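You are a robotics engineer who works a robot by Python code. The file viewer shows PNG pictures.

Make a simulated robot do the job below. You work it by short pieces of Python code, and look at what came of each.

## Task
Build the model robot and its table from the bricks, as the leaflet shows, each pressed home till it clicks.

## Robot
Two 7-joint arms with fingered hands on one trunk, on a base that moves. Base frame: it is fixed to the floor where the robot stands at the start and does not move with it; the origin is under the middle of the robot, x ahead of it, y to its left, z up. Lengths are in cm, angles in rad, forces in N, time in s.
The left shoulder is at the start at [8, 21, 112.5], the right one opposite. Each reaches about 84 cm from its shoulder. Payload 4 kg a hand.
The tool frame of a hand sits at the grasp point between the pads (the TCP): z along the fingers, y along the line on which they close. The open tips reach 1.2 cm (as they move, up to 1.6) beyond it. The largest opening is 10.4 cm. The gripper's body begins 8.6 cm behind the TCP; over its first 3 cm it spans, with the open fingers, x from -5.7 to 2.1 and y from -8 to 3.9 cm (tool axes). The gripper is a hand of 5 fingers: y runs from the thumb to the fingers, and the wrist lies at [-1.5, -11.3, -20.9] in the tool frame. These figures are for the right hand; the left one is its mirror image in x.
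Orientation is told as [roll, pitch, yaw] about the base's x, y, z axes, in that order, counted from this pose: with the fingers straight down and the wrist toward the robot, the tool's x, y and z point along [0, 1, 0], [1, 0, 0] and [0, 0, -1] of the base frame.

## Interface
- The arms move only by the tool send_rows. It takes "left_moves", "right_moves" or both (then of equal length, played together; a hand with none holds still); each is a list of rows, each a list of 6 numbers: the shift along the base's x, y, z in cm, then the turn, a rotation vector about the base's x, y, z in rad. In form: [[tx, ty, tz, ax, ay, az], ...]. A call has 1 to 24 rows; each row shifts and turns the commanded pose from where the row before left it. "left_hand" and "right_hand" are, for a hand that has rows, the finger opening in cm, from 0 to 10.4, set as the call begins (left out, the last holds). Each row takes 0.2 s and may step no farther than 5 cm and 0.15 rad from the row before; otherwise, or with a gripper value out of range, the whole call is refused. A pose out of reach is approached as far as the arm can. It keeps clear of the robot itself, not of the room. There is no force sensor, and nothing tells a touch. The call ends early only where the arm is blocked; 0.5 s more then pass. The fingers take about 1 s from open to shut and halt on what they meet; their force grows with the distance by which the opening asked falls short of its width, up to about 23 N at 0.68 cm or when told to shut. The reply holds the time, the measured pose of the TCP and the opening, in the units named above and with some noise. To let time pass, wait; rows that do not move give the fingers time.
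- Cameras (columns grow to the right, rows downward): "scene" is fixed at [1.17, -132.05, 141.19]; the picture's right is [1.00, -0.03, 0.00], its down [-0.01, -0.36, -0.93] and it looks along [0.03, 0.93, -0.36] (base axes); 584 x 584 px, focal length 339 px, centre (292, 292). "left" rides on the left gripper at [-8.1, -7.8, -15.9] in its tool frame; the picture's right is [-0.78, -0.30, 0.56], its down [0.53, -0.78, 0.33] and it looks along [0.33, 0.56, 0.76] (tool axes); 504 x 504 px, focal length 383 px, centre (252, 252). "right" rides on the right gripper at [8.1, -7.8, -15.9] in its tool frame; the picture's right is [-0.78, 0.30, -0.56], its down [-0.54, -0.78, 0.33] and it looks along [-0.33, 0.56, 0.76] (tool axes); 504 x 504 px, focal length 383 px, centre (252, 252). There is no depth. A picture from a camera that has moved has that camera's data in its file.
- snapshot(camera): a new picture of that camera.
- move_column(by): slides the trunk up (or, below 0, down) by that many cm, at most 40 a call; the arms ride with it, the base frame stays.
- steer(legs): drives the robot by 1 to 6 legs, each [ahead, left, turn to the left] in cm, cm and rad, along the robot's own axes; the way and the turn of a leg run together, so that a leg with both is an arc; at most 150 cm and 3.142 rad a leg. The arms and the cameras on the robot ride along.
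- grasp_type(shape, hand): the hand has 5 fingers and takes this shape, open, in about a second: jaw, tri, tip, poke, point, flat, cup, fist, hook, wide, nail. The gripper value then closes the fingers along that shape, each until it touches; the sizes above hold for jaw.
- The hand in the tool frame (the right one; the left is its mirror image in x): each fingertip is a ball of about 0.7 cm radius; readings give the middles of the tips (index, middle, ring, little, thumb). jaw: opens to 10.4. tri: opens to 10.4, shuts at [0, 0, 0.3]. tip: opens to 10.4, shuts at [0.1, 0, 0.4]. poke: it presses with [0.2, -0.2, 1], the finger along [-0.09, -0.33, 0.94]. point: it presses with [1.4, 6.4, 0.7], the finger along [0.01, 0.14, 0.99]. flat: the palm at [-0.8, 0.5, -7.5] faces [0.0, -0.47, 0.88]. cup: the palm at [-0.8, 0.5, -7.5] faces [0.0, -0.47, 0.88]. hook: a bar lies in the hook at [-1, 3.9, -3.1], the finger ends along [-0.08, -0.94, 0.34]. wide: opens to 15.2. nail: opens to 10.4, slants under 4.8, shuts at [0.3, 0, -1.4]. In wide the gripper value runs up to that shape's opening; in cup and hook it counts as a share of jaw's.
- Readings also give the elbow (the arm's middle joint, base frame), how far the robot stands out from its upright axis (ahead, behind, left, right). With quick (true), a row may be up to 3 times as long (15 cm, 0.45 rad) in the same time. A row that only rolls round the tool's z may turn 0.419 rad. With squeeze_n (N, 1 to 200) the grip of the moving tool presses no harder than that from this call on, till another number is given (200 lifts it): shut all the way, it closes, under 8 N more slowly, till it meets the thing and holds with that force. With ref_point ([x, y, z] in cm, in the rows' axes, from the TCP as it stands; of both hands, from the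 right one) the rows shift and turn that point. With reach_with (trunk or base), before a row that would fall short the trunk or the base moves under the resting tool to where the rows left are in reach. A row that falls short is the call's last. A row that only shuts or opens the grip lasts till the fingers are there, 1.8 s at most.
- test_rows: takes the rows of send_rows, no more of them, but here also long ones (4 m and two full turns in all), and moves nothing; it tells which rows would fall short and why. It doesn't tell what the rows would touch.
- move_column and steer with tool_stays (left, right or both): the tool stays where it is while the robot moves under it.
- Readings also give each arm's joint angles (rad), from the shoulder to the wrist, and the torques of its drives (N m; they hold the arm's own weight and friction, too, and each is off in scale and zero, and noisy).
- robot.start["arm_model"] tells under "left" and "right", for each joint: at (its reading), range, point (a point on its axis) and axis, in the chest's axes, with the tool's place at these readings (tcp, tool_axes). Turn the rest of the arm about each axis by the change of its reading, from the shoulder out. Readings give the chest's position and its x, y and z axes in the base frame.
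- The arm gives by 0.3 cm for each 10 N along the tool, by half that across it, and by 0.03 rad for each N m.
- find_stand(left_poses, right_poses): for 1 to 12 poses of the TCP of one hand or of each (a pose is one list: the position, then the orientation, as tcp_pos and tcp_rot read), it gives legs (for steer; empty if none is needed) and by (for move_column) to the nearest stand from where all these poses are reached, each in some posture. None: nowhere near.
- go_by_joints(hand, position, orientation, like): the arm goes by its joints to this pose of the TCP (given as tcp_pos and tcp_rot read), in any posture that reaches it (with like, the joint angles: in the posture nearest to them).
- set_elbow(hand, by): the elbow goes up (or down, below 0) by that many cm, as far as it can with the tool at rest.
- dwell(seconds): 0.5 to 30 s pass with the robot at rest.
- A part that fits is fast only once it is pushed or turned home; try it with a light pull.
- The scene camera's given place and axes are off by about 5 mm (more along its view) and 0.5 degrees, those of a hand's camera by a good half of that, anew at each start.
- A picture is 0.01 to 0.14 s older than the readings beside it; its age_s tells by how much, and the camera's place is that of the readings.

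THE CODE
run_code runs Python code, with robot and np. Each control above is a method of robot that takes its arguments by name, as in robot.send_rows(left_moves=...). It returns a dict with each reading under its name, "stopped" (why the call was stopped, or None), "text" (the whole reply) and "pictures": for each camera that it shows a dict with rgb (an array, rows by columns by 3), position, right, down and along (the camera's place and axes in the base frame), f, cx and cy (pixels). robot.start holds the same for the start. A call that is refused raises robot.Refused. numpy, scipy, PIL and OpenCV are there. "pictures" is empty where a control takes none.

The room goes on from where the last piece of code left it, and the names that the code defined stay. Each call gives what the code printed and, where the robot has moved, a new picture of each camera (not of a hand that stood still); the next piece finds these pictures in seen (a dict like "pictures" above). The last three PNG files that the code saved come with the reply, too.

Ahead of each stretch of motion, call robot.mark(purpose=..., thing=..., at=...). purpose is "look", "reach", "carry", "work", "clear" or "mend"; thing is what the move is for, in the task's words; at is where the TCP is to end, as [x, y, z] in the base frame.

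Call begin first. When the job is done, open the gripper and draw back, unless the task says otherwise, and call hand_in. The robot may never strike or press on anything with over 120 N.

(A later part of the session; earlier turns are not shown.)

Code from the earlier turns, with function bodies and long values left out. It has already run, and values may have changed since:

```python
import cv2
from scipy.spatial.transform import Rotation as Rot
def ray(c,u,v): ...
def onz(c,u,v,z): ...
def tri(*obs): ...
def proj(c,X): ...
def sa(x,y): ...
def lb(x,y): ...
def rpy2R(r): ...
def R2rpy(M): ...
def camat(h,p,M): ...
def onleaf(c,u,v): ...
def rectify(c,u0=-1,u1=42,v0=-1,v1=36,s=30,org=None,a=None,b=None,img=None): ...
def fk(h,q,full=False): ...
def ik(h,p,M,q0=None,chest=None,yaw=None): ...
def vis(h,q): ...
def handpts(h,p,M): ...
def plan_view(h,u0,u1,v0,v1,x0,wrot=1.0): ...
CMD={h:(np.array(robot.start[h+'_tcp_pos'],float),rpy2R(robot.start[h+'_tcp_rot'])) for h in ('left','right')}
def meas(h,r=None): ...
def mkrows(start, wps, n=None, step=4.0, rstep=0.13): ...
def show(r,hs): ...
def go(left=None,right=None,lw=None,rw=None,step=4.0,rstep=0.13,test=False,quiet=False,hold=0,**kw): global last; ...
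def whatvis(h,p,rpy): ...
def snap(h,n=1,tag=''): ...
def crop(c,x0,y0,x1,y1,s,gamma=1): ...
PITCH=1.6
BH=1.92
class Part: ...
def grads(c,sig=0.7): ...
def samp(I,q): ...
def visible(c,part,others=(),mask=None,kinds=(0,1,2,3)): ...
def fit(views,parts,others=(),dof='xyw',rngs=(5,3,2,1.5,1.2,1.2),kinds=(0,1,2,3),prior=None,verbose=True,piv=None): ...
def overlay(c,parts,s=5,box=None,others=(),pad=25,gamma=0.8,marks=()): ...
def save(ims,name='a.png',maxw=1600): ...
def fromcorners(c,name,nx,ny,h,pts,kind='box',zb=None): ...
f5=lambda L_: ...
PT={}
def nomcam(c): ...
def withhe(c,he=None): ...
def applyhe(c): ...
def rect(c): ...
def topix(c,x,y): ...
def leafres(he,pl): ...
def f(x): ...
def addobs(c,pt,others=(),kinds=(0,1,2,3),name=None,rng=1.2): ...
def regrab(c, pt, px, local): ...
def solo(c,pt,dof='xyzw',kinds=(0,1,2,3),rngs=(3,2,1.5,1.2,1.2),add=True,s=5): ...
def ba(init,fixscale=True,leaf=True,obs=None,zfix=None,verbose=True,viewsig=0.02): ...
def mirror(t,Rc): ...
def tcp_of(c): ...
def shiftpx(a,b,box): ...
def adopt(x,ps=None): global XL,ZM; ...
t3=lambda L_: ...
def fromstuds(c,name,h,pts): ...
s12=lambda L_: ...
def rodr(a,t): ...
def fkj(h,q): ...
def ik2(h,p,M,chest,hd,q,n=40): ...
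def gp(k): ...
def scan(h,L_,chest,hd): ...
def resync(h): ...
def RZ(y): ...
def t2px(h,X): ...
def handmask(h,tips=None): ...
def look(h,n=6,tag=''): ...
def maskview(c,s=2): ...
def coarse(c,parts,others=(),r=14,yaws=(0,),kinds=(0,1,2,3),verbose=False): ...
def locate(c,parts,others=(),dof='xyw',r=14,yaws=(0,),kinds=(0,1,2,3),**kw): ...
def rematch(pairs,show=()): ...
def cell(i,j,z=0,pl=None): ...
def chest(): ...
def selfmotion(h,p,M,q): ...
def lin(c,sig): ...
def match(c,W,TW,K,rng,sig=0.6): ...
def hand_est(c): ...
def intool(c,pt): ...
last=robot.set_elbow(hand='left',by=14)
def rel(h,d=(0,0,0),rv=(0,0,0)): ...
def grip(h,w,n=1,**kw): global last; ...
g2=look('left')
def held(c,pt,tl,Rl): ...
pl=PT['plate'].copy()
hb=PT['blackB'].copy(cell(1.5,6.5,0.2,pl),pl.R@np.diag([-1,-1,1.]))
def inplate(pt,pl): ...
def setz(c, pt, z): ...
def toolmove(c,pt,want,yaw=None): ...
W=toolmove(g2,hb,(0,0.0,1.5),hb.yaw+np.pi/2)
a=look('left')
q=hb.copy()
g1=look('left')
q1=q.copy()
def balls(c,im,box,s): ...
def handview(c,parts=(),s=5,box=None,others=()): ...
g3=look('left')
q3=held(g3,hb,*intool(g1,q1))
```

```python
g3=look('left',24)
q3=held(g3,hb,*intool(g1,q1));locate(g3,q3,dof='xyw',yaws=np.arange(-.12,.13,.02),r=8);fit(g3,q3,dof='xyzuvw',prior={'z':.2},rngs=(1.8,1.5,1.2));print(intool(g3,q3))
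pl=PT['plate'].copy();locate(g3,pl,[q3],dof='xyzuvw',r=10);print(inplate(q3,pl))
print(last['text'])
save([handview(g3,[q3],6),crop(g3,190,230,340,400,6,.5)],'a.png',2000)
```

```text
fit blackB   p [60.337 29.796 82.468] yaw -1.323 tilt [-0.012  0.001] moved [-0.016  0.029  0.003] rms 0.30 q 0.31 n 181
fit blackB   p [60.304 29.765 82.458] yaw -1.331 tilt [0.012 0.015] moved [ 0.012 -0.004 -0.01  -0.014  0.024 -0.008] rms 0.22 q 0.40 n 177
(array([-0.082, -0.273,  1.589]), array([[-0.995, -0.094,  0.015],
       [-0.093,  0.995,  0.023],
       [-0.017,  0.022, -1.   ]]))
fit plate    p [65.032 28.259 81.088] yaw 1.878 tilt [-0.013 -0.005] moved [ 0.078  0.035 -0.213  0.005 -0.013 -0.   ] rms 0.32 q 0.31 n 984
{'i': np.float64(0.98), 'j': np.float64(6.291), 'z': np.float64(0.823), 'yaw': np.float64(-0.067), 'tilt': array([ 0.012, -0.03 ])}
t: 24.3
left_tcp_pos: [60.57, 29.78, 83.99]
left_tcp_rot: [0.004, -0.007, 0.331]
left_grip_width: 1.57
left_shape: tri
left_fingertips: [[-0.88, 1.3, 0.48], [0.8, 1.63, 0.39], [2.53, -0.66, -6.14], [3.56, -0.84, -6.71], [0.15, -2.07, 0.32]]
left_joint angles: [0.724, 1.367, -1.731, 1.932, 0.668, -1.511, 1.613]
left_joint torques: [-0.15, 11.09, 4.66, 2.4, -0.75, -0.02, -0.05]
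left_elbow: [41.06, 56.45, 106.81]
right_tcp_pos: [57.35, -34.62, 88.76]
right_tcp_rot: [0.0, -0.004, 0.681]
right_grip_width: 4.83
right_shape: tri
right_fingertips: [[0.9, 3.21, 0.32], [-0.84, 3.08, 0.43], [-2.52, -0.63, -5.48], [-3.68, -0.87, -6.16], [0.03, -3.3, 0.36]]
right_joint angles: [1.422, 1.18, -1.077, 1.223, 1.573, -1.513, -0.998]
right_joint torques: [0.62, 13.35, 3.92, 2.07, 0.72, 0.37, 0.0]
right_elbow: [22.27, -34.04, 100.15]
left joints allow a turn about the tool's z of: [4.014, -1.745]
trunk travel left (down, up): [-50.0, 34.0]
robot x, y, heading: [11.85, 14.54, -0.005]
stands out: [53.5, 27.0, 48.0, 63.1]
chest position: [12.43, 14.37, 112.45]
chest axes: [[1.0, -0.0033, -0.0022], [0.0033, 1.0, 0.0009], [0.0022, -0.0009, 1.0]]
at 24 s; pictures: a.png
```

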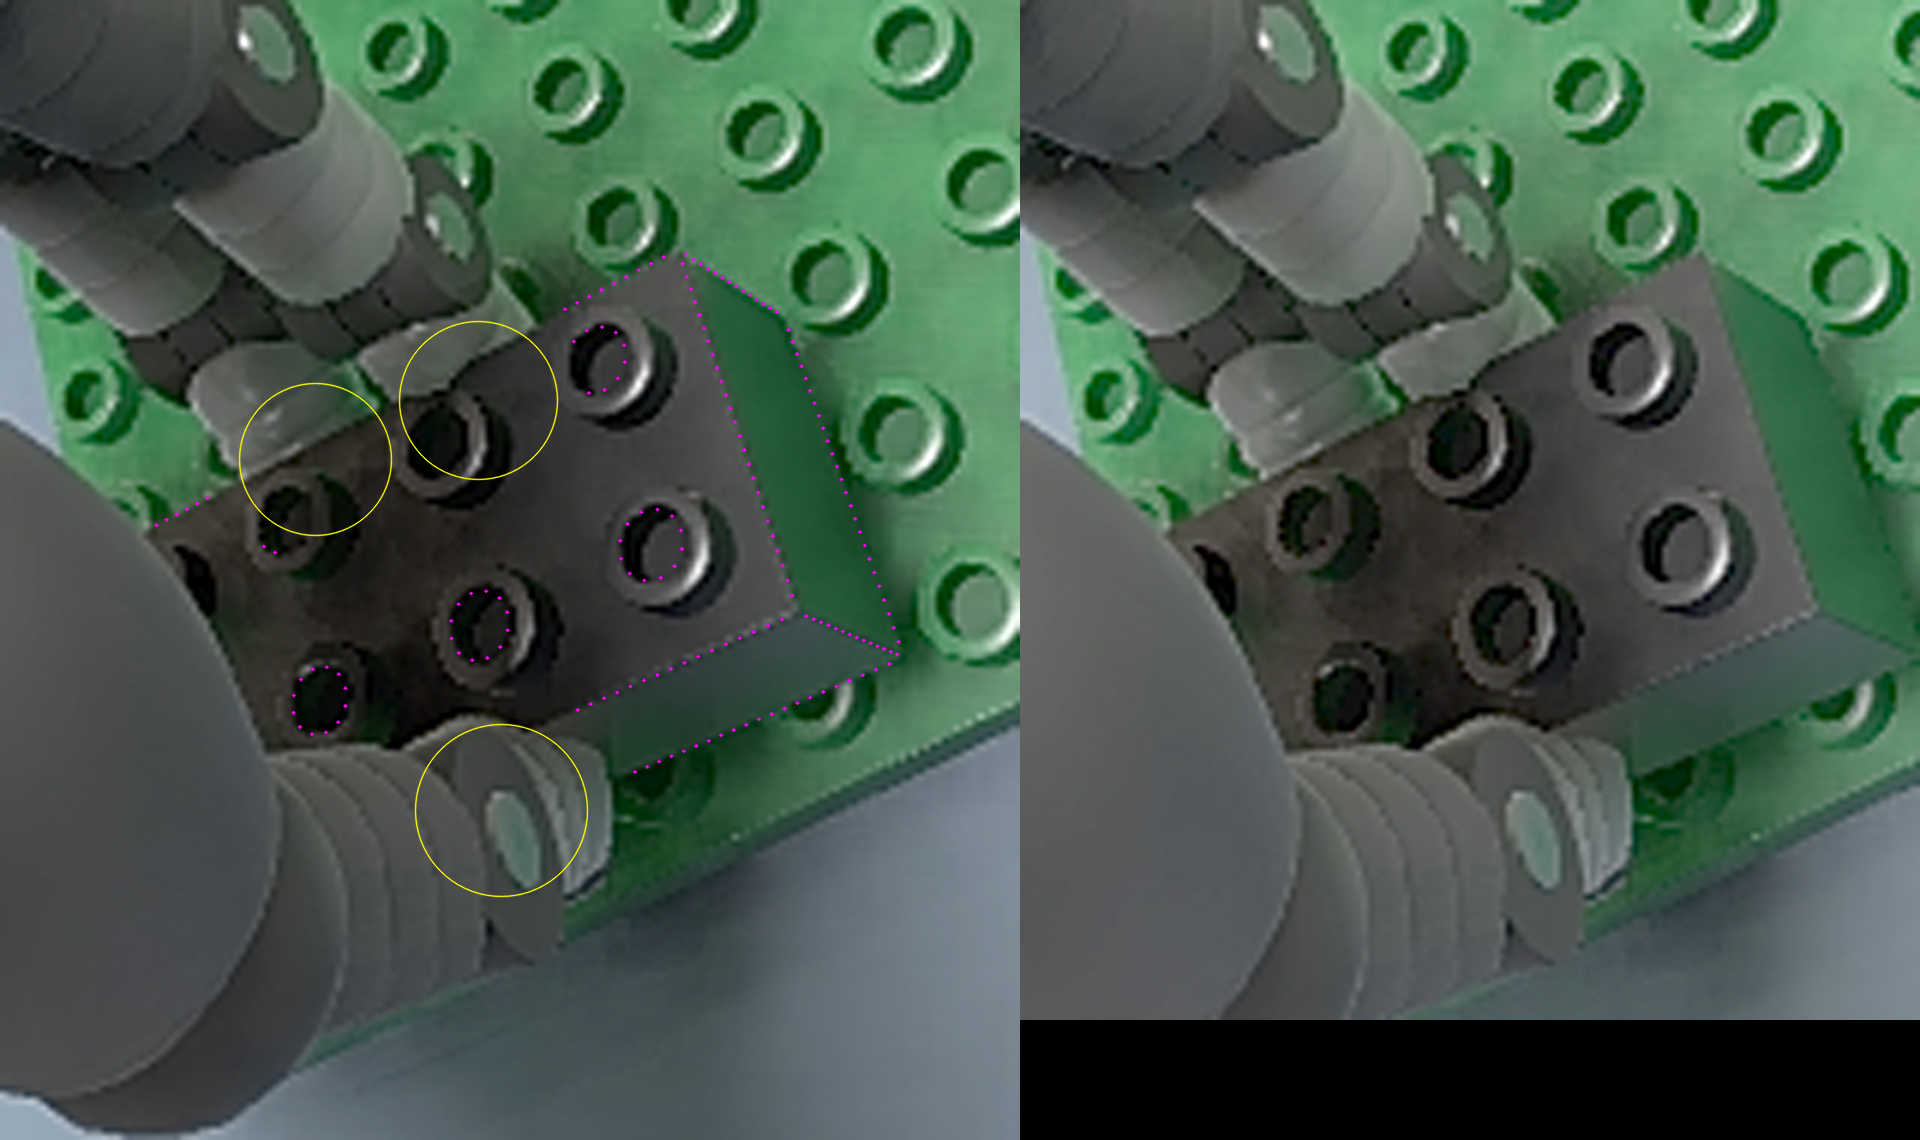

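```python
PRI={'z':0.15,'u':0.003,'v':0.003}
for ks in ((0,1,2),(0,1,2,3)):
    pl=PT['plate'].copy();locate(g3,pl,[q3],dof='xyzuvw',r=10,kinds=ks,prior=PRI);fit(g3,pl,[q3],dof='xyzuvw',kinds=ks,rngs=(1.5,)*4);print(inplate(q3,pl))
save(overlay(g3,[pl],6,(230,90,504,400),others=[q3]),'b.png',2000)
```

```text
fit plate    p [65.076 28.278 81.126] yaw 1.877 tilt [0.001 0.   ] moved [ 0.113 -0.006 -0.174 -0.     0.001 -0.001] rms 0.19 q 0.64 n 397
fit plate    p [65.069 28.277 81.136] yaw 1.877 tilt [0.003 0.002] moved [-0.006  0.     0.01  -0.002  0.002 -0.   ] rms 0.21 q 0.68 n 396
{'i': np.float64(0.938), 'j': np.float64(6.284), 'z': np.float64(0.711), 'yaw': np.float64(-0.067), 'tilt': array([ 0.009, -0.013])}
fit plate    p [65.07  28.279 81.137] yaw 1.876 tilt [0.001 0.001] moved [ 0.125  0.059 -0.163 -0.001  0.001 -0.002] rms 0.30 q 0.37 n 979
fit plate    p [65.061 28.276 81.151] yaw 1.877 tilt [0.004 0.004] moved [-0.007 -0.001  0.014 -0.003  0.003  0.   ] rms 0.30 q 0.45 n 977
{'i': np.float64(0.941), 'j': np.float64(6.281), 'z': np.float64(0.693), 'yaw': np.float64(-0.066), 'tilt': array([ 0.008, -0.01 ])}
at 24 s; pictures: b.png
```

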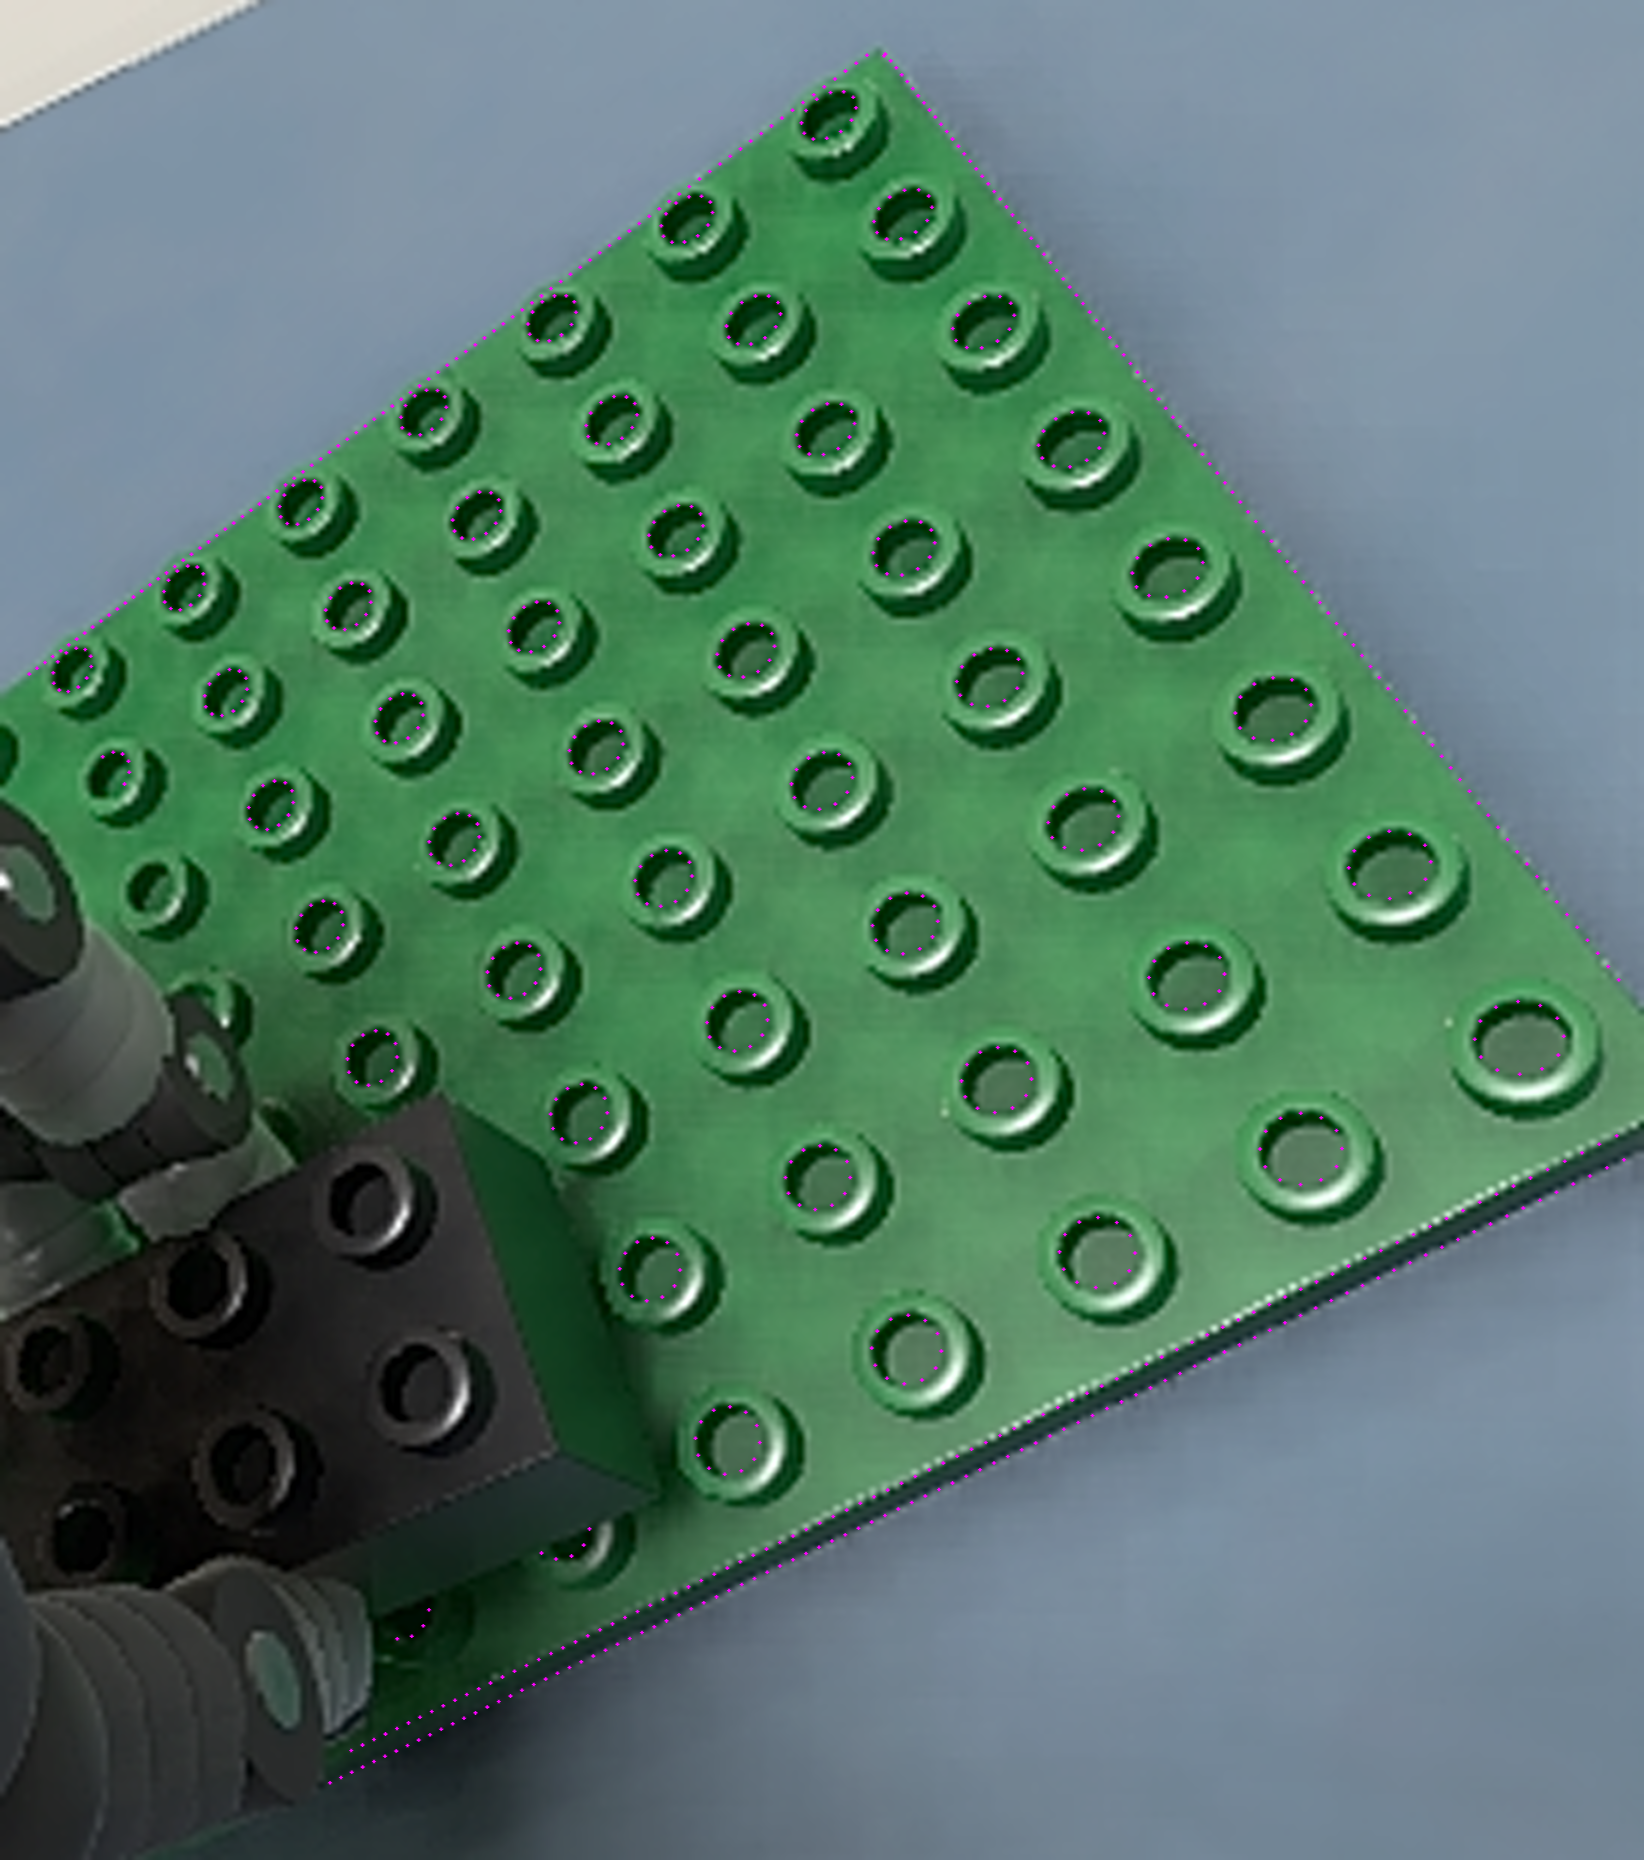

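```python
def goal(pt,pl,i,j,z):
    rv=Rot.from_matrix(pl.R.T@pt.R).as_euler('zyx')[0];k=np.round(rv/(np.pi/2))
    return pt.copy(cell(i,j,z,pl),pl.R@Rot.from_euler('z',k*np.pi/2).as_matrix())
def align(c,pt,pl,i,j,z,level=0.0):
    """commanded pose that takes the held part to the cell; level = share of its tilt to take out"""
    h=c['h'];g=goal(pt,pl,i,j,z);rv=Rot.from_matrix(g.R@pt.R.T).as_rotvec()*[level,level,1];D=Rot.from_rotvec(rv).as_matrix()
    p,M=tcp_of(c);pn=g.p+D@(p-pt.p)
    return (CMD[h][0]+pn-p,D@CMD[h][1])
def fitplate(c,others=(),r=10,base=None,verbose=True):
    pl=(base or PT['plate']).copy();coarse(c,pl,others,r);fit(c,pl,others,dof='xyzuvw',kinds=(0,1,2),prior=PRI,rngs=(2.4,2,1.5),verbose=False);fit(c,pl,others,dof='xyzuvw',prior=PRI,rngs=(1.5,1.2,1.2),verbose=verbose);return pl
def fitheld(c,pt,tl,Rl,zs=0.1,yaws=(0,),r=6,ts=0.03,others=()):
    q=held(c,pt,tl,Rl);coarse(c,q,others,r,yaws);fit(c,q,others,dof='xyzuvw',prior={'z':zs,'u':ts,'v':ts},rngs=(2,1.8,1.5,1.2,1.2));t,Rr=intool(c,q);print('   in tool',t,'rot',Rot.from_matrix(Rr).as_euler('zyx'));return q
pl=fitplate(g3,[q3]);W=align(g3,q3,pl,1.5,6.5,0.8);print(W[0]-CMD['left'][0])
robot.mark(purpose='carry',thing='first black 2x4 brick',at=list(W[0]))
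go(left=[W],step=0.6,hold=1);print(last['left_fingertips'])
g4=look('left');q4=fitheld(g4,hb,*intool(g3,q3),yaws=np.arange(-.06,.07,.02));pl=fitplate(g4,[q4]);print(inplate(q4,pl))
save([handview(g4,[q4],6)],'a.png',2000)
```

```text
fit plate    p [65.077 28.277 81.128] yaw 1.878 tilt [0.001 0.001] moved [ 0.001 -0.     0.002 -0.     0.001  0.   ] rms 0.27 q 0.40 n 979
[0.747 0.611 0.074]
left t 25.2 pos [61.19 30.32 84.18] rot [ 0.004 -0.003  0.394] err [-0.298 -0.175 -0.029] [ 0.002  0.002 -0.006] w 1.42 stop None
[[-0.88, 1.3, 0.48], [0.8, 1.63, 0.39], [2.58, -0.46, -6.48], [3.57, -0.54, -6.98], [0.07, -2.13, 0.39]]
fit blackB   p [60.925 30.198 82.641] yaw -1.258 tilt [0.01  0.014] moved [-0.013  0.018 -0.001  0.005 -0.003  0.011] rms 0.24 q 0.36 n 177
   in tool [-0.107 -0.297  1.591] rot [ 3.059  0.012 -3.123]
fit plate    p [65.011 28.146 81.222] yaw 1.878 tilt [0.001 0.001] moved [ 0.    -0.001  0.005 -0.     0.001  0.   ] rms 0.27 q 0.39 n 972
{'i': np.float64(1.454), 'j': np.float64(6.495), 'z': np.float64(0.817), 'yaw': np.float64(0.005), 'tilt': array([ 0.01 , -0.013])}
at 25 s; pictures: scene, left, a.png
```

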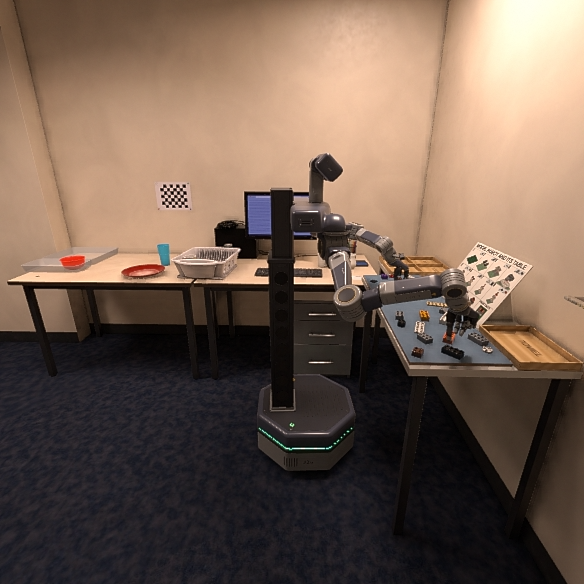

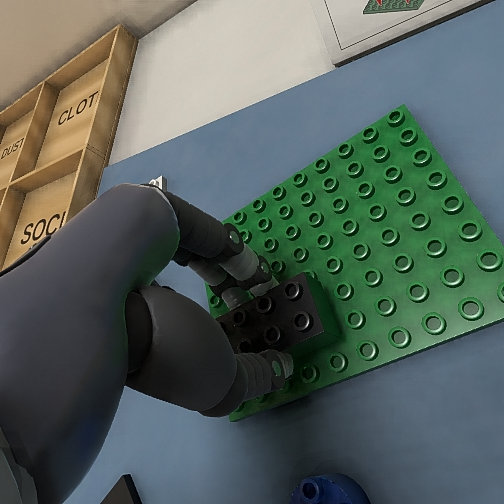

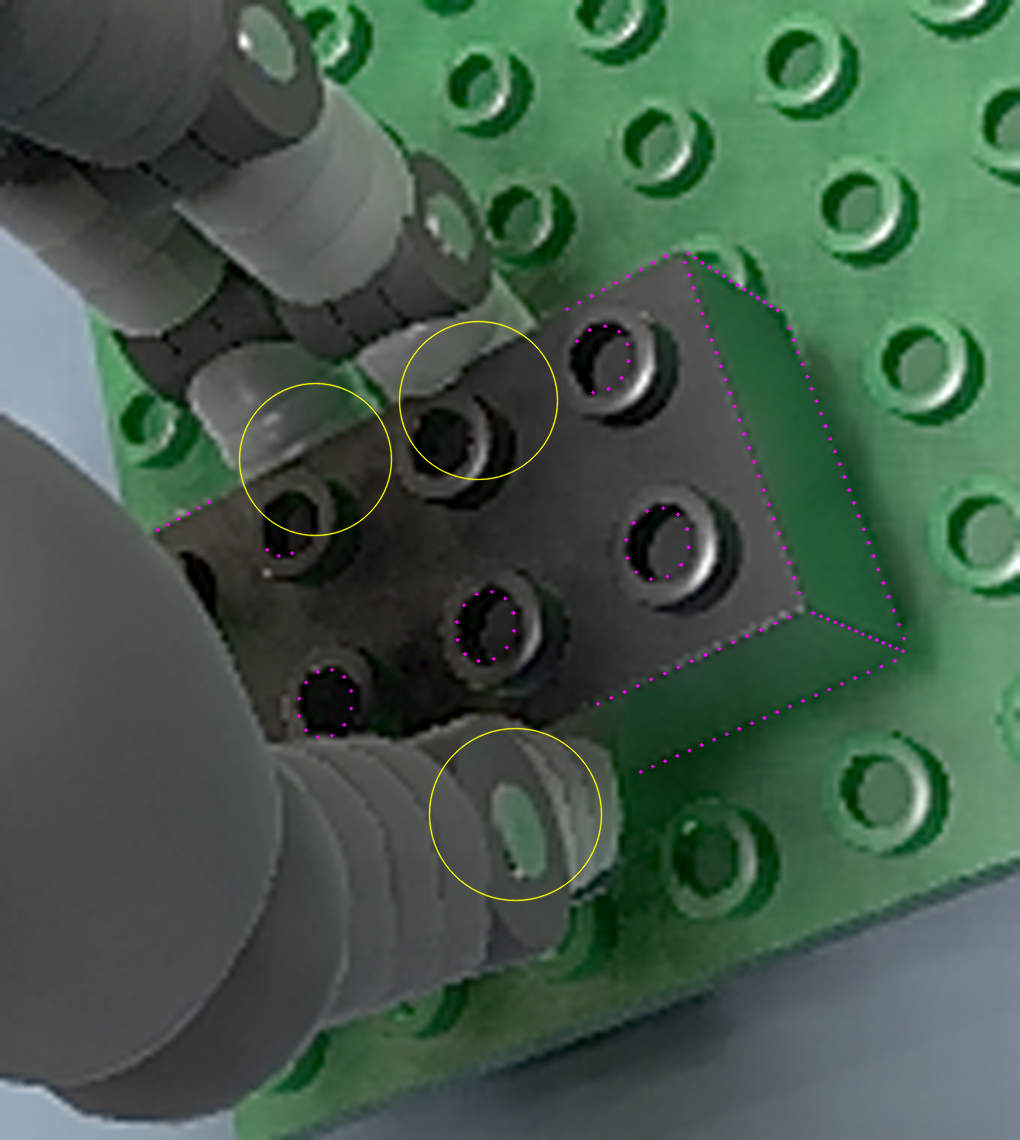

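```python
def status(h,pt,ref,tag='',others=(),zs=0.15,show_=True,yaws=(0,)):
    c=look(h,6,tag);q=fitheld(c,pt,*ref,zs=zs,others=others,yaws=yaws);pl=fitplate(c,[q]+list(others));print('  ',tag,inplate(q,pl))
    print('   tips',[last[h+'_fingertips'][k] for k in (0,1,4)],'tq',last[h+'_joint torques'])
    return c,q,pl
W=align(g4,q4,pl,1.5,6.5,0.15)
robot.mark(purpose='work',thing='first black 2x4 brick',at=list(W[0]))
go(left=[(np.r_[W[0][:2],CMD['left'][0][2]-0.15],W[1]),W],step=0.3,hold=1)
g5,q5,pl=status('left',hb,intool(g4,q4))
save([handview(g5,[q5],6)],'a.png',2000)
```

```text
left t 26.5 pos [61.54 30.5  83.86] rot [ 0.    -0.01   0.395] err [-0.017 -0.023  0.317] [ 0.001 -0.006  0.001] w 1.31 stop None
fit blackB   p [61.157 30.365 82.386] yaw -1.267 tilt [0.013 0.011] moved [ 0.004  0.065 -0.042  0.002  0.009 -0.009] rms 0.24 q 0.38 n 176
   in tool [-0.073 -0.356  1.633] rot [ 3.05   0.006 -3.116]
fit plate    p [64.972 28.202 81.248] yaw 1.879 tilt [ 0.002 -0.   ] moved [ 0.001 -0.006  0.007  0.     0.001  0.001] rms 0.28 q 0.38 n 980
    {'i': np.float64(1.636), 'j': np.float64(6.511), 'z': np.float64(0.531), 'yaw': np.float64(-0.004), 'tilt': array([ 0.007, -0.014])}
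   tips [[-0.88, 1.3, 0.48], [0.87, 1.61, 0.52], [0.08, -2.16, 0.47]] tq [-1.04, 7.96, 1.93, 2.71, 0.94, 0.07, -0.11]
at 26 s; pictures: scene, left, a.png
```

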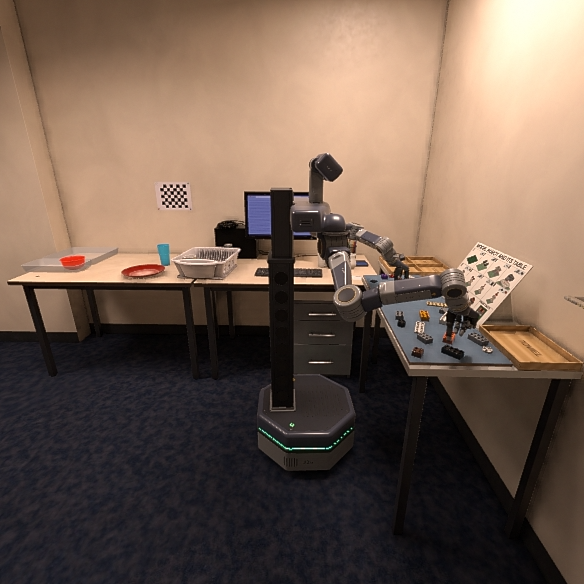

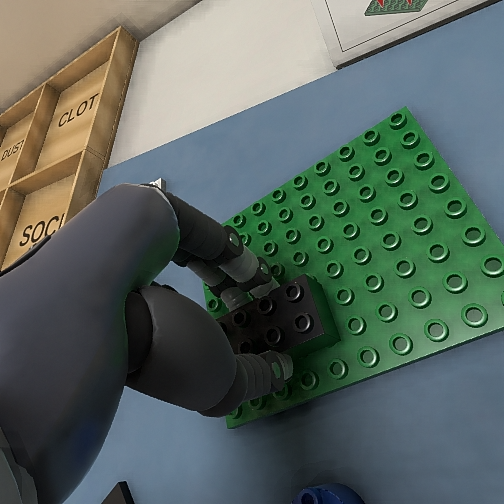

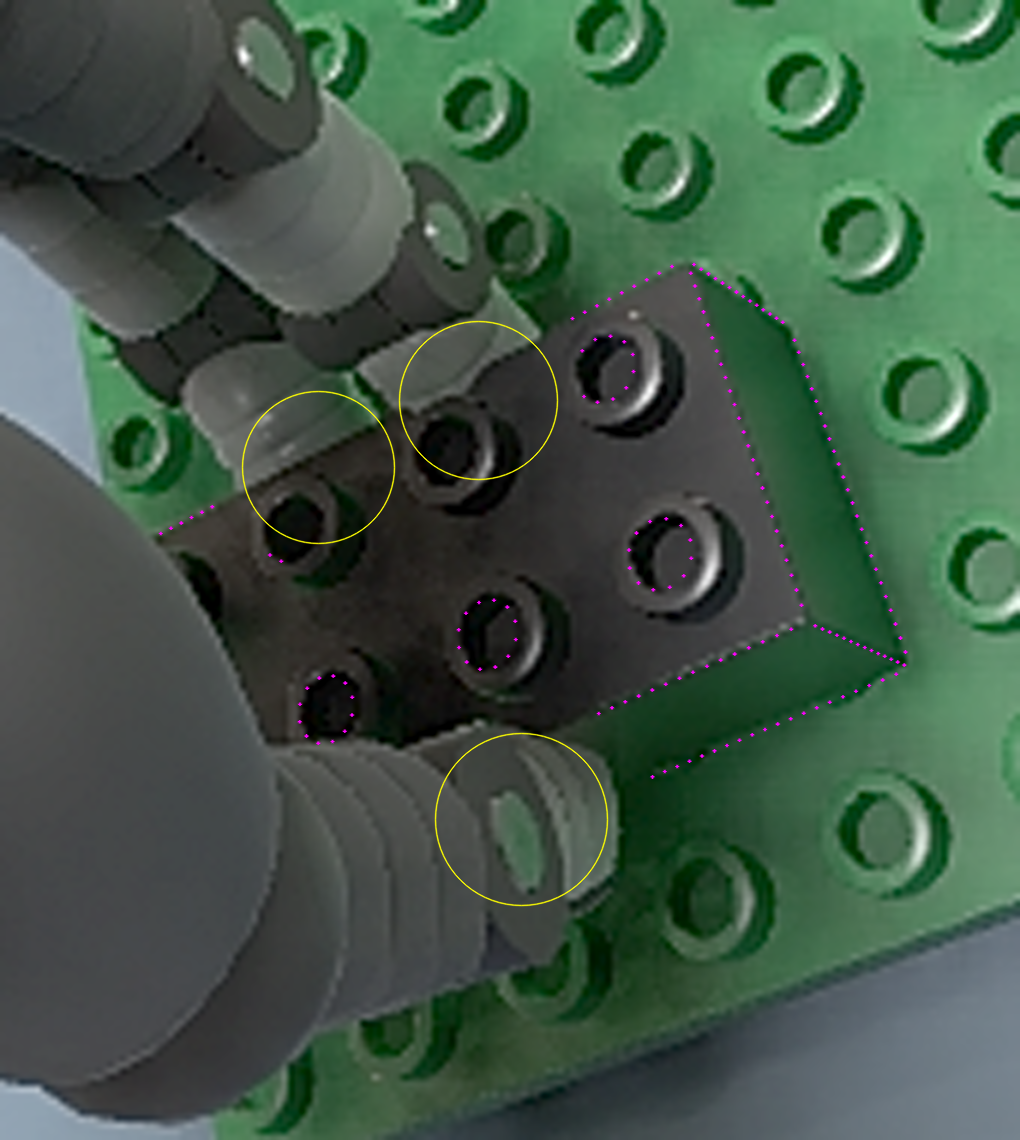

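```python
def jac(h,q=None):
    q=last[h+'_joint angles'] if q is None else q;a_,b_,J,Q=fkj(h,q);C,hd=chest();A=rodr([0,0,1],hd)
    return np.vstack([A@J[:3],A@J[3:]])
J=jac('left');print(J.round(2))
Jw=J*np.array([1,1,1,25,25,25])[:,None];Ji=np.linalg.pinv(Jw)
print('dq per cm x,y,z\n',(Ji[:,:3]*1000).T.round(1))
print(last['text'])
for c in (g3,g4,g5): print(tcp_of(c)[0],c['rd'][0],c['cmd'][0],R2rpy(tcp_of(c)[1]),R2rpy(c['cmd'][1]))
```

```text
[[  4.95  21.53  19.22 -24.18 -19.53   6.93   2.45]
 [ 41.22  18.66 -12.22 -25.36  -6.69 -22.56  -2.8 ]
 [  0.    27.99  30.02   7.11 -11.64   0.53   0.93]
 [ -0.     0.65  -0.74  -0.26  -0.36  -0.75  -0.57]
 [  0.    -0.76  -0.64  -0.03   0.93  -0.25  -0.23]
 [  1.     0.     0.21  -0.97   0.07  -0.61   0.79]]
dq per cm x,y,z
 [[-12.    3.4   8.8 -36.8   7.6  17.7 -19.2]
 [ 35.9   3.9  -5.7   9.8   0.1  18.7 -17.5]
 [ -0.7  17.8  24.7   9.4  24.9 -16.9  -9.4]]
t: 26.5
left_tcp_pos: [61.54, 30.5, 83.86]
left_tcp_rot: [0.0, -0.01, 0.395]
left_grip_width: 1.31
left_shape: tri
left_fingertips: [[-0.88, 1.3, 0.48], [0.87, 1.61, 0.52], [2.58, -0.46, -6.48], [3.67, -0.56, -6.99], [0.08, -2.16, 0.47]]
left_joint angles: [0.716, 1.354, -1.719, 1.89, 0.66, -1.529, 1.635]
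left_joint torques: [-1.04, 7.96, 1.93, 2.71, 0.94, 0.07, -0.11]
left_elbow: [41.15, 56.18, 106.53]
right_tcp_pos: [57.36, -34.61, 88.73]
right_tcp_rot: [0.002, -0.004, 0.681]
right_grip_width: 4.83
right_shape: tri
right_fingertips: [[0.9, 3.21, 0.32], [-0.84, 3.08, 0.43], [-2.52, -0.63, -5.48], [-3.68, -0.87, -6.16], [0.03, -3.3, 0.36]]
right_joint angles: [1.422, 1.18, -1.079, 1.223, 1.573, -1.513, -1.0]
right_joint torques: [0.6, 13.68, 4.08, 2.49, 0.74, 0.34, 0.02]
right_elbow: [22.27, -34.04, 100.15]
left joints allow a turn about the tool's z of: [4.014, -1.571]
trunk travel left (down, up): [-50.0, 34.0]
robot x, y, heading: [11.86, 14.54, -0.005]
stands out: [54.3, 27.0, 47.8, 63.1]
chest position: [12.4, 14.37, 112.46]
chest axes: [[1.0, -0.0033, -0.0019], [0.0033, 1.0, 0.0009], [0.0019, -0.0009, 1.0]]
[60.527 29.921 84.05 ] [60.57 29.78 83.99] [60.741 29.884 84.135] [ 0.005 -0.007  0.333] [ 0.001 -0.005  0.333]
[61.154 30.405 84.233] [61.19 30.32 84.18] [61.488 30.495 84.209] [ 0.003 -0.004  0.396] [ 0.001 -0.005  0.4  ]
[61.445 30.562 84.022] [61.54 30.5  83.86] [61.557 30.523 83.543] [ 0.001 -0.009  0.396] [ 0.001 -0.005  0.394]
at 26 s; pictures: none, as the robot has not moved
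```

```python
RLOG=[]
_send=robot.send_rows
def sendlog(**kw):
    r=_send(**kw);RLOG.append(({k:v for k,v in r.items() if k not in('pictures','text')},{k:v for k,v in kw.items() if 'moves' not in k}));return r
import inspect
src_go=None
def go(left=None,right=None,lw=None,rw=None,step=4.0,rstep=0.13,test=False,quiet=False,hold=0,**kw):
    global last
    W={h:w for h,w in (('left',left),('right',right)) if w is not None}
    n=max(len(mkrows(CMD[h],w,None,step,rstep)) for h,w in W.items())
    rows={h:mkrows(CMD[h],w,n,step,rstep)+[[0.]*6]*hold for h,w in W.items()};n+=hold
    if test:
        r=robot.test_rows(**{h+'_moves':rows[h][:24] for h in W});print(n,r['text']);return
    for i in range(0,n,24):
        a={h+'_moves':rows[h][i:i+24] for h in W}
        if lw is not None and i==0:a['left_hand']=float(lw)
        if rw is not None and i==0:a['right_hand']=float(rw)
        r=sendlog(**a,**kw);last=r
        if r['stopped']: break
    for h,w in W.items(): CMD[h]=(np.array(w[-1][0],float),w[-1][1])
    if r['stopped']: print('STOPPED',r['text'])
    if not quiet: show(r,W)
    if r['stopped']: raise RuntimeError('stopped')
    return r
go(left=[rel('left',(0,0,0.45))],hold=2,squeeze_n=2.5)
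g6,q6,pl=status('left',hb,intool(g5,q5))
save([handview(g6,[q6],6)],'a.png',2000)
```

```text
left t 27.6 pos [61.6  30.57 84.31] rot [ 0.001 -0.006  0.394] err [0.043 0.047 0.317] [ 0.    -0.001 -0.   ] w 1.49 stop None
fit blackB   p [61.    30.193 82.627] yaw -1.275 tilt [0.027 0.004] moved [ 0.058  0.082 -0.014  0.005  0.012 -0.008] rms 0.28 q 0.32 n 185
   in tool [-0.139 -0.584  1.644] rot [ 3.042 -0.004 -3.107]
fit plate    p [65.185 28.242 81.168] yaw 1.857 tilt [0.001 0.   ] moved [ 0.001 -0.003  0.002 -0.     0.001  0.001] rms 0.27 q 0.39 n 975
    {'i': np.float64(1.333), 'j': np.float64(6.408), 'z': np.float64(0.854), 'yaw': np.float64(0.01), 'tilt': array([-0.003, -0.026])}
   tips [[-0.97, 1.41, 0.51], [0.87, 1.61, 0.52], [0.08, -2.16, 0.47]] tq [-0.67, 8.15, 2.08, 2.38, 0.61, -0.06, -0.12]
at 28 s; pictures: scene, left, a.png
```

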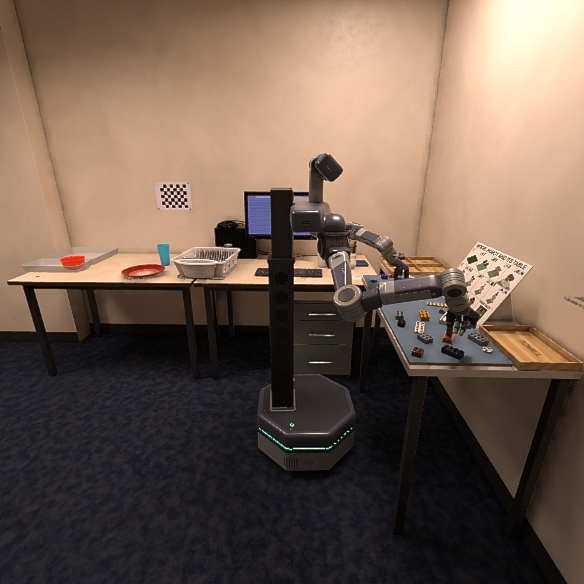

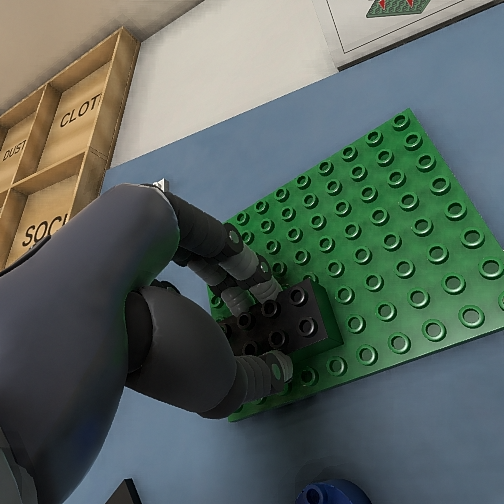

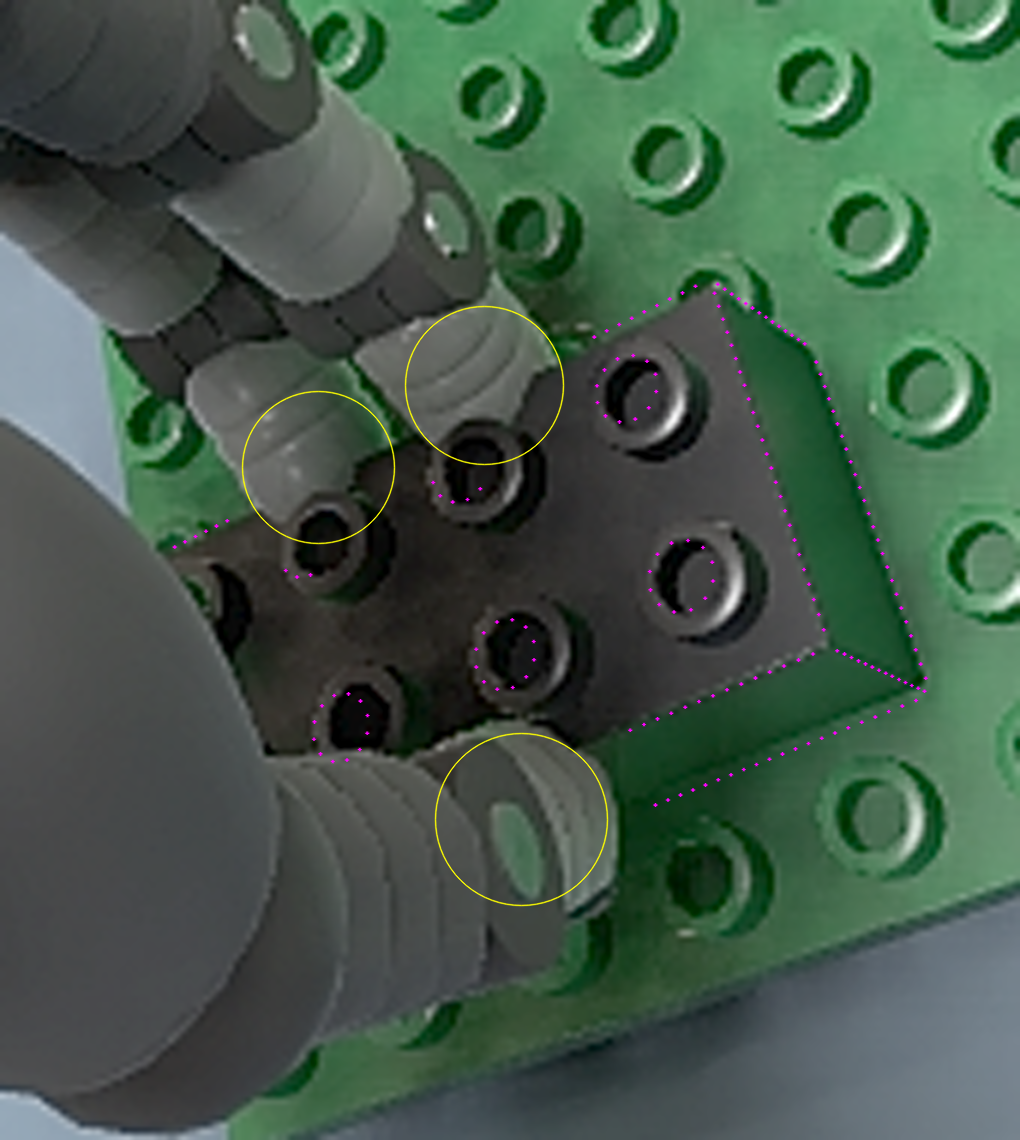

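```python
FREE=[('left',[1.215,1.513,-0.559,1.883,1.428,-2.012,0.483],[-0.17,11.07,3.4,-0.34,-0.24,0.73,-0.01]),
('left',[0.707,1.038,-0.866,1.025,1.244,-0.651,0.162],[-0.81,15.79,3.99,5.43,0.38,1.12,-0.05]),
('left',[0.756,0.686,-0.988,1.726,0.511,-0.843,0.815],[-0.14,10.07,3.32,5.84,-0.01,1.21,-0.09]),
('right',[1.23,1.618,-0.827,1.372,1.382,-1.665,0.086],[0.4,13.65,4.0,0.19,-0.03,0.72,0.01]),
('right',[0.515,1.236,-1.065,1.133,0.876,-0.831,0.738],[0.55,15.7,4.0,3.0,-0.13,1.0,0]),
('right',[1.072,1.065,-1.066,1.581,1.082,-0.988,0.487],[0.43,12.06,4.44,2.95,0.07,0.97,-0.05]),
('right',[1.422,1.18,-1.079,1.223,1.573,-1.513,-1.0],[0.6,13.5,4.0,2.3,0.73,0.35,0.01])]
def gravreg(h,q):
    p,M,J,Q=fkj(h,q);A=J[3:].T;sx=1 if h=='right' else -1
    pts=[(Q[3],3),(Q[5],4),(Q[5]+(Q[6]-Q[5])*2,6),(p,7),(p+M@[sx*5,0,0],7),(p+M@[0,5,0],7),(p+M@[0,0,-10],7)]
    return np.array([[np.cross(A[i],X-Q[i])[2]*0.0981*(i<n) for X,n in pts] for i in range(7)])
A_=np.vstack([gravreg(h,q) for h,q,t in FREE]);b_=np.concatenate([t for h,q,t in FREE]);Wt=np.tile([1,1,1,1,3,3,3],len(FREE))
GM=np.linalg.lstsq(A_*Wt[:,None],b_*Wt,rcond=1e-4)[0];print(GM);print((b_-A_@GM).reshape(-1,7).round(2))
def force(h,r=None):
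    r=last if r is None else r;q=r[h+'_joint angles'];d=np.array(r[h+'_joint torques'])-gravreg(h,q)@GM;J=jac(h,q)[:3]/100;w=np.array([1,1,1,1,3,3,1.])
    F=-np.linalg.lstsq(J.T*w[:,None],d*w,rcond=None)[0];return F.round(1),d.round(2),(d+J.T@F).round(2)
print('now',force('left'))
print('g3',force('left',{'left_joint angles':[0.724,1.367,-1.731,1.932,0.668,-1.511,1.613],'left_joint torques':[-0.15,11.09,4.66,2.4,-0.75,-0.02,-0.05]}))
print('right',force('right'))
g6=look('left',24);pl=fitplate(g6,[q6])
for z in (0.0,0.2,0.44,0.7):
    q=q6.copy();setz(g6,q,cell(1.5,6.5,z,pl)[2]);fit(g6,q,dof='xyuvw',rngs=(2.4,2,1.5,1.2,1.2));print(z,inplate(q,pl),intool(g6,q)[0])
q6=q6.copy();setz(g6,q6,cell(1.5,6.5,.4,pl)[2]);fit(g6,q6,dof='xyzuvw',rngs=(2,1.5,1.2,1.2));print(inplate(q6,pl))
save([handview(g6,[q6],6),crop(g6,200,240,350,400,6,.5)],'a.png',2000)
```

```text
[ 2.431  1.076  0.514  0.164 -0.057 -0.069  0.315]
[[-0.15 -0.13  0.3   0.92  0.08  0.02 -0.02]
 [-0.79  0.42  0.33  0.59  0.02  0.09 -0.05]
 [-0.13  0.13  0.15  0.97  0.1   0.03 -0.09]
 [ 0.42 -0.05 -0.28 -0.19  0.02 -0.07 -0.  ]
 [ 0.55  0.12 -0.47 -0.29  0.01 -0.08 -0.  ]
 [ 0.45 -0.16 -0.22 -0.18  0.   -0.12 -0.05]
 [ 0.63 -0.29 -0.4  -0.52  0.06 -0.06 -0.  ]]
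now (array([3.6, 1.2, 6. ]), array([-0.66, -2.93, -2.49,  1.03,  1.4 , -0.03, -0.13]), array([ 0.01, -0.25, -0.14,  0.27, -0.09, -0.02, -0.02]))
g3 (array([ 1.9,  0.3, -2.5]), array([-0.14,  0.22,  0.13,  1.03,  0.04, -0.  , -0.06]), array([ 0.09,  0.01, -0.31,  0.29, -0.06,  0.02, -0.05]))
right (array([ 0.1, -0.2,  1.4]), array([ 0.68, -0.84, -0.61, -0.44,  0.07, -0.03, -0.02]), array([ 0.73, -0.32, -0.15, -0.29,  0.17,  0.09, -0.02]))
fit plate    p [65.185 28.242 81.168] yaw 1.857 tilt [0.001 0.   ] moved [ 0.001 -0.003  0.002 -0.     0.001  0.001] rms 0.27 q 0.39 n 975
fit blackB   p [61.323 30.499 81.778] yaw -1.319 tilt [-0.019  0.067] moved [ 0.033 -0.135 -0.062 -0.046 -0.044] rms 0.28 q 0.24 n 188
0.0 {'i': np.float64(1.581), 'j': np.float64(6.534), 'z': np.float64(0.005), 'yaw': np.float64(-0.034), 'tilt': array([0.069, 0.   ])} [ 0.017 -0.175  2.497]
fit blackB   p [61.235 30.478 81.973] yaw -1.290 tilt [0.001 0.006] moved [ 0.032 -0.141 -0.002 -0.025 -0.015] rms 0.23 q 0.40 n 187
0.2 {'i': np.float64(1.525), 'j': np.float64(6.537), 'z': np.float64(0.2), 'yaw': np.float64(-0.005), 'tilt': array([ 0.006, -0.002])} [ 0.032 -0.262  2.301]
fit blackB   p [61.126 30.371 82.213] yaw -1.284 tilt [0.022 0.004] moved [ 0.019 -0.093 -0.    -0.005 -0.009] rms 0.26 q 0.38 n 186
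0.44 {'i': np.float64(1.441), 'j': np.float64(6.492), 'z': np.float64(0.44), 'yaw': np.float64(0.001), 'tilt': array([-0.002, -0.021])} [-0.024 -0.402  2.059]
fit blackB   p [60.984 30.243 82.475] yaw -1.276 tilt [0.05  0.008] moved [-0.008 -0.043 -0.004  0.023 -0.   ] rms 0.29 q 0.32 n 184
0.7 {'i': np.float64(1.333), 'j': np.float64(6.441), 'z': np.float64(0.702), 'yaw': np.float64(0.01), 'tilt': array([-0.006, -0.049])} [-0.087 -0.58   1.796]
fit blackB   p [61.215 30.457 82.029] yaw -1.289 tilt [0.005 0.005] moved [ 0.065 -0.033 -0.144 -0.001 -0.022 -0.014] rms 0.23 q 0.40 n 187
{'i': np.float64(1.509), 'j': np.float64(6.528), 'z': np.float64(0.256), 'yaw': np.float64(-0.004), 'tilt': array([ 0.003, -0.004])}
at 28 s; pictures: a.png
```

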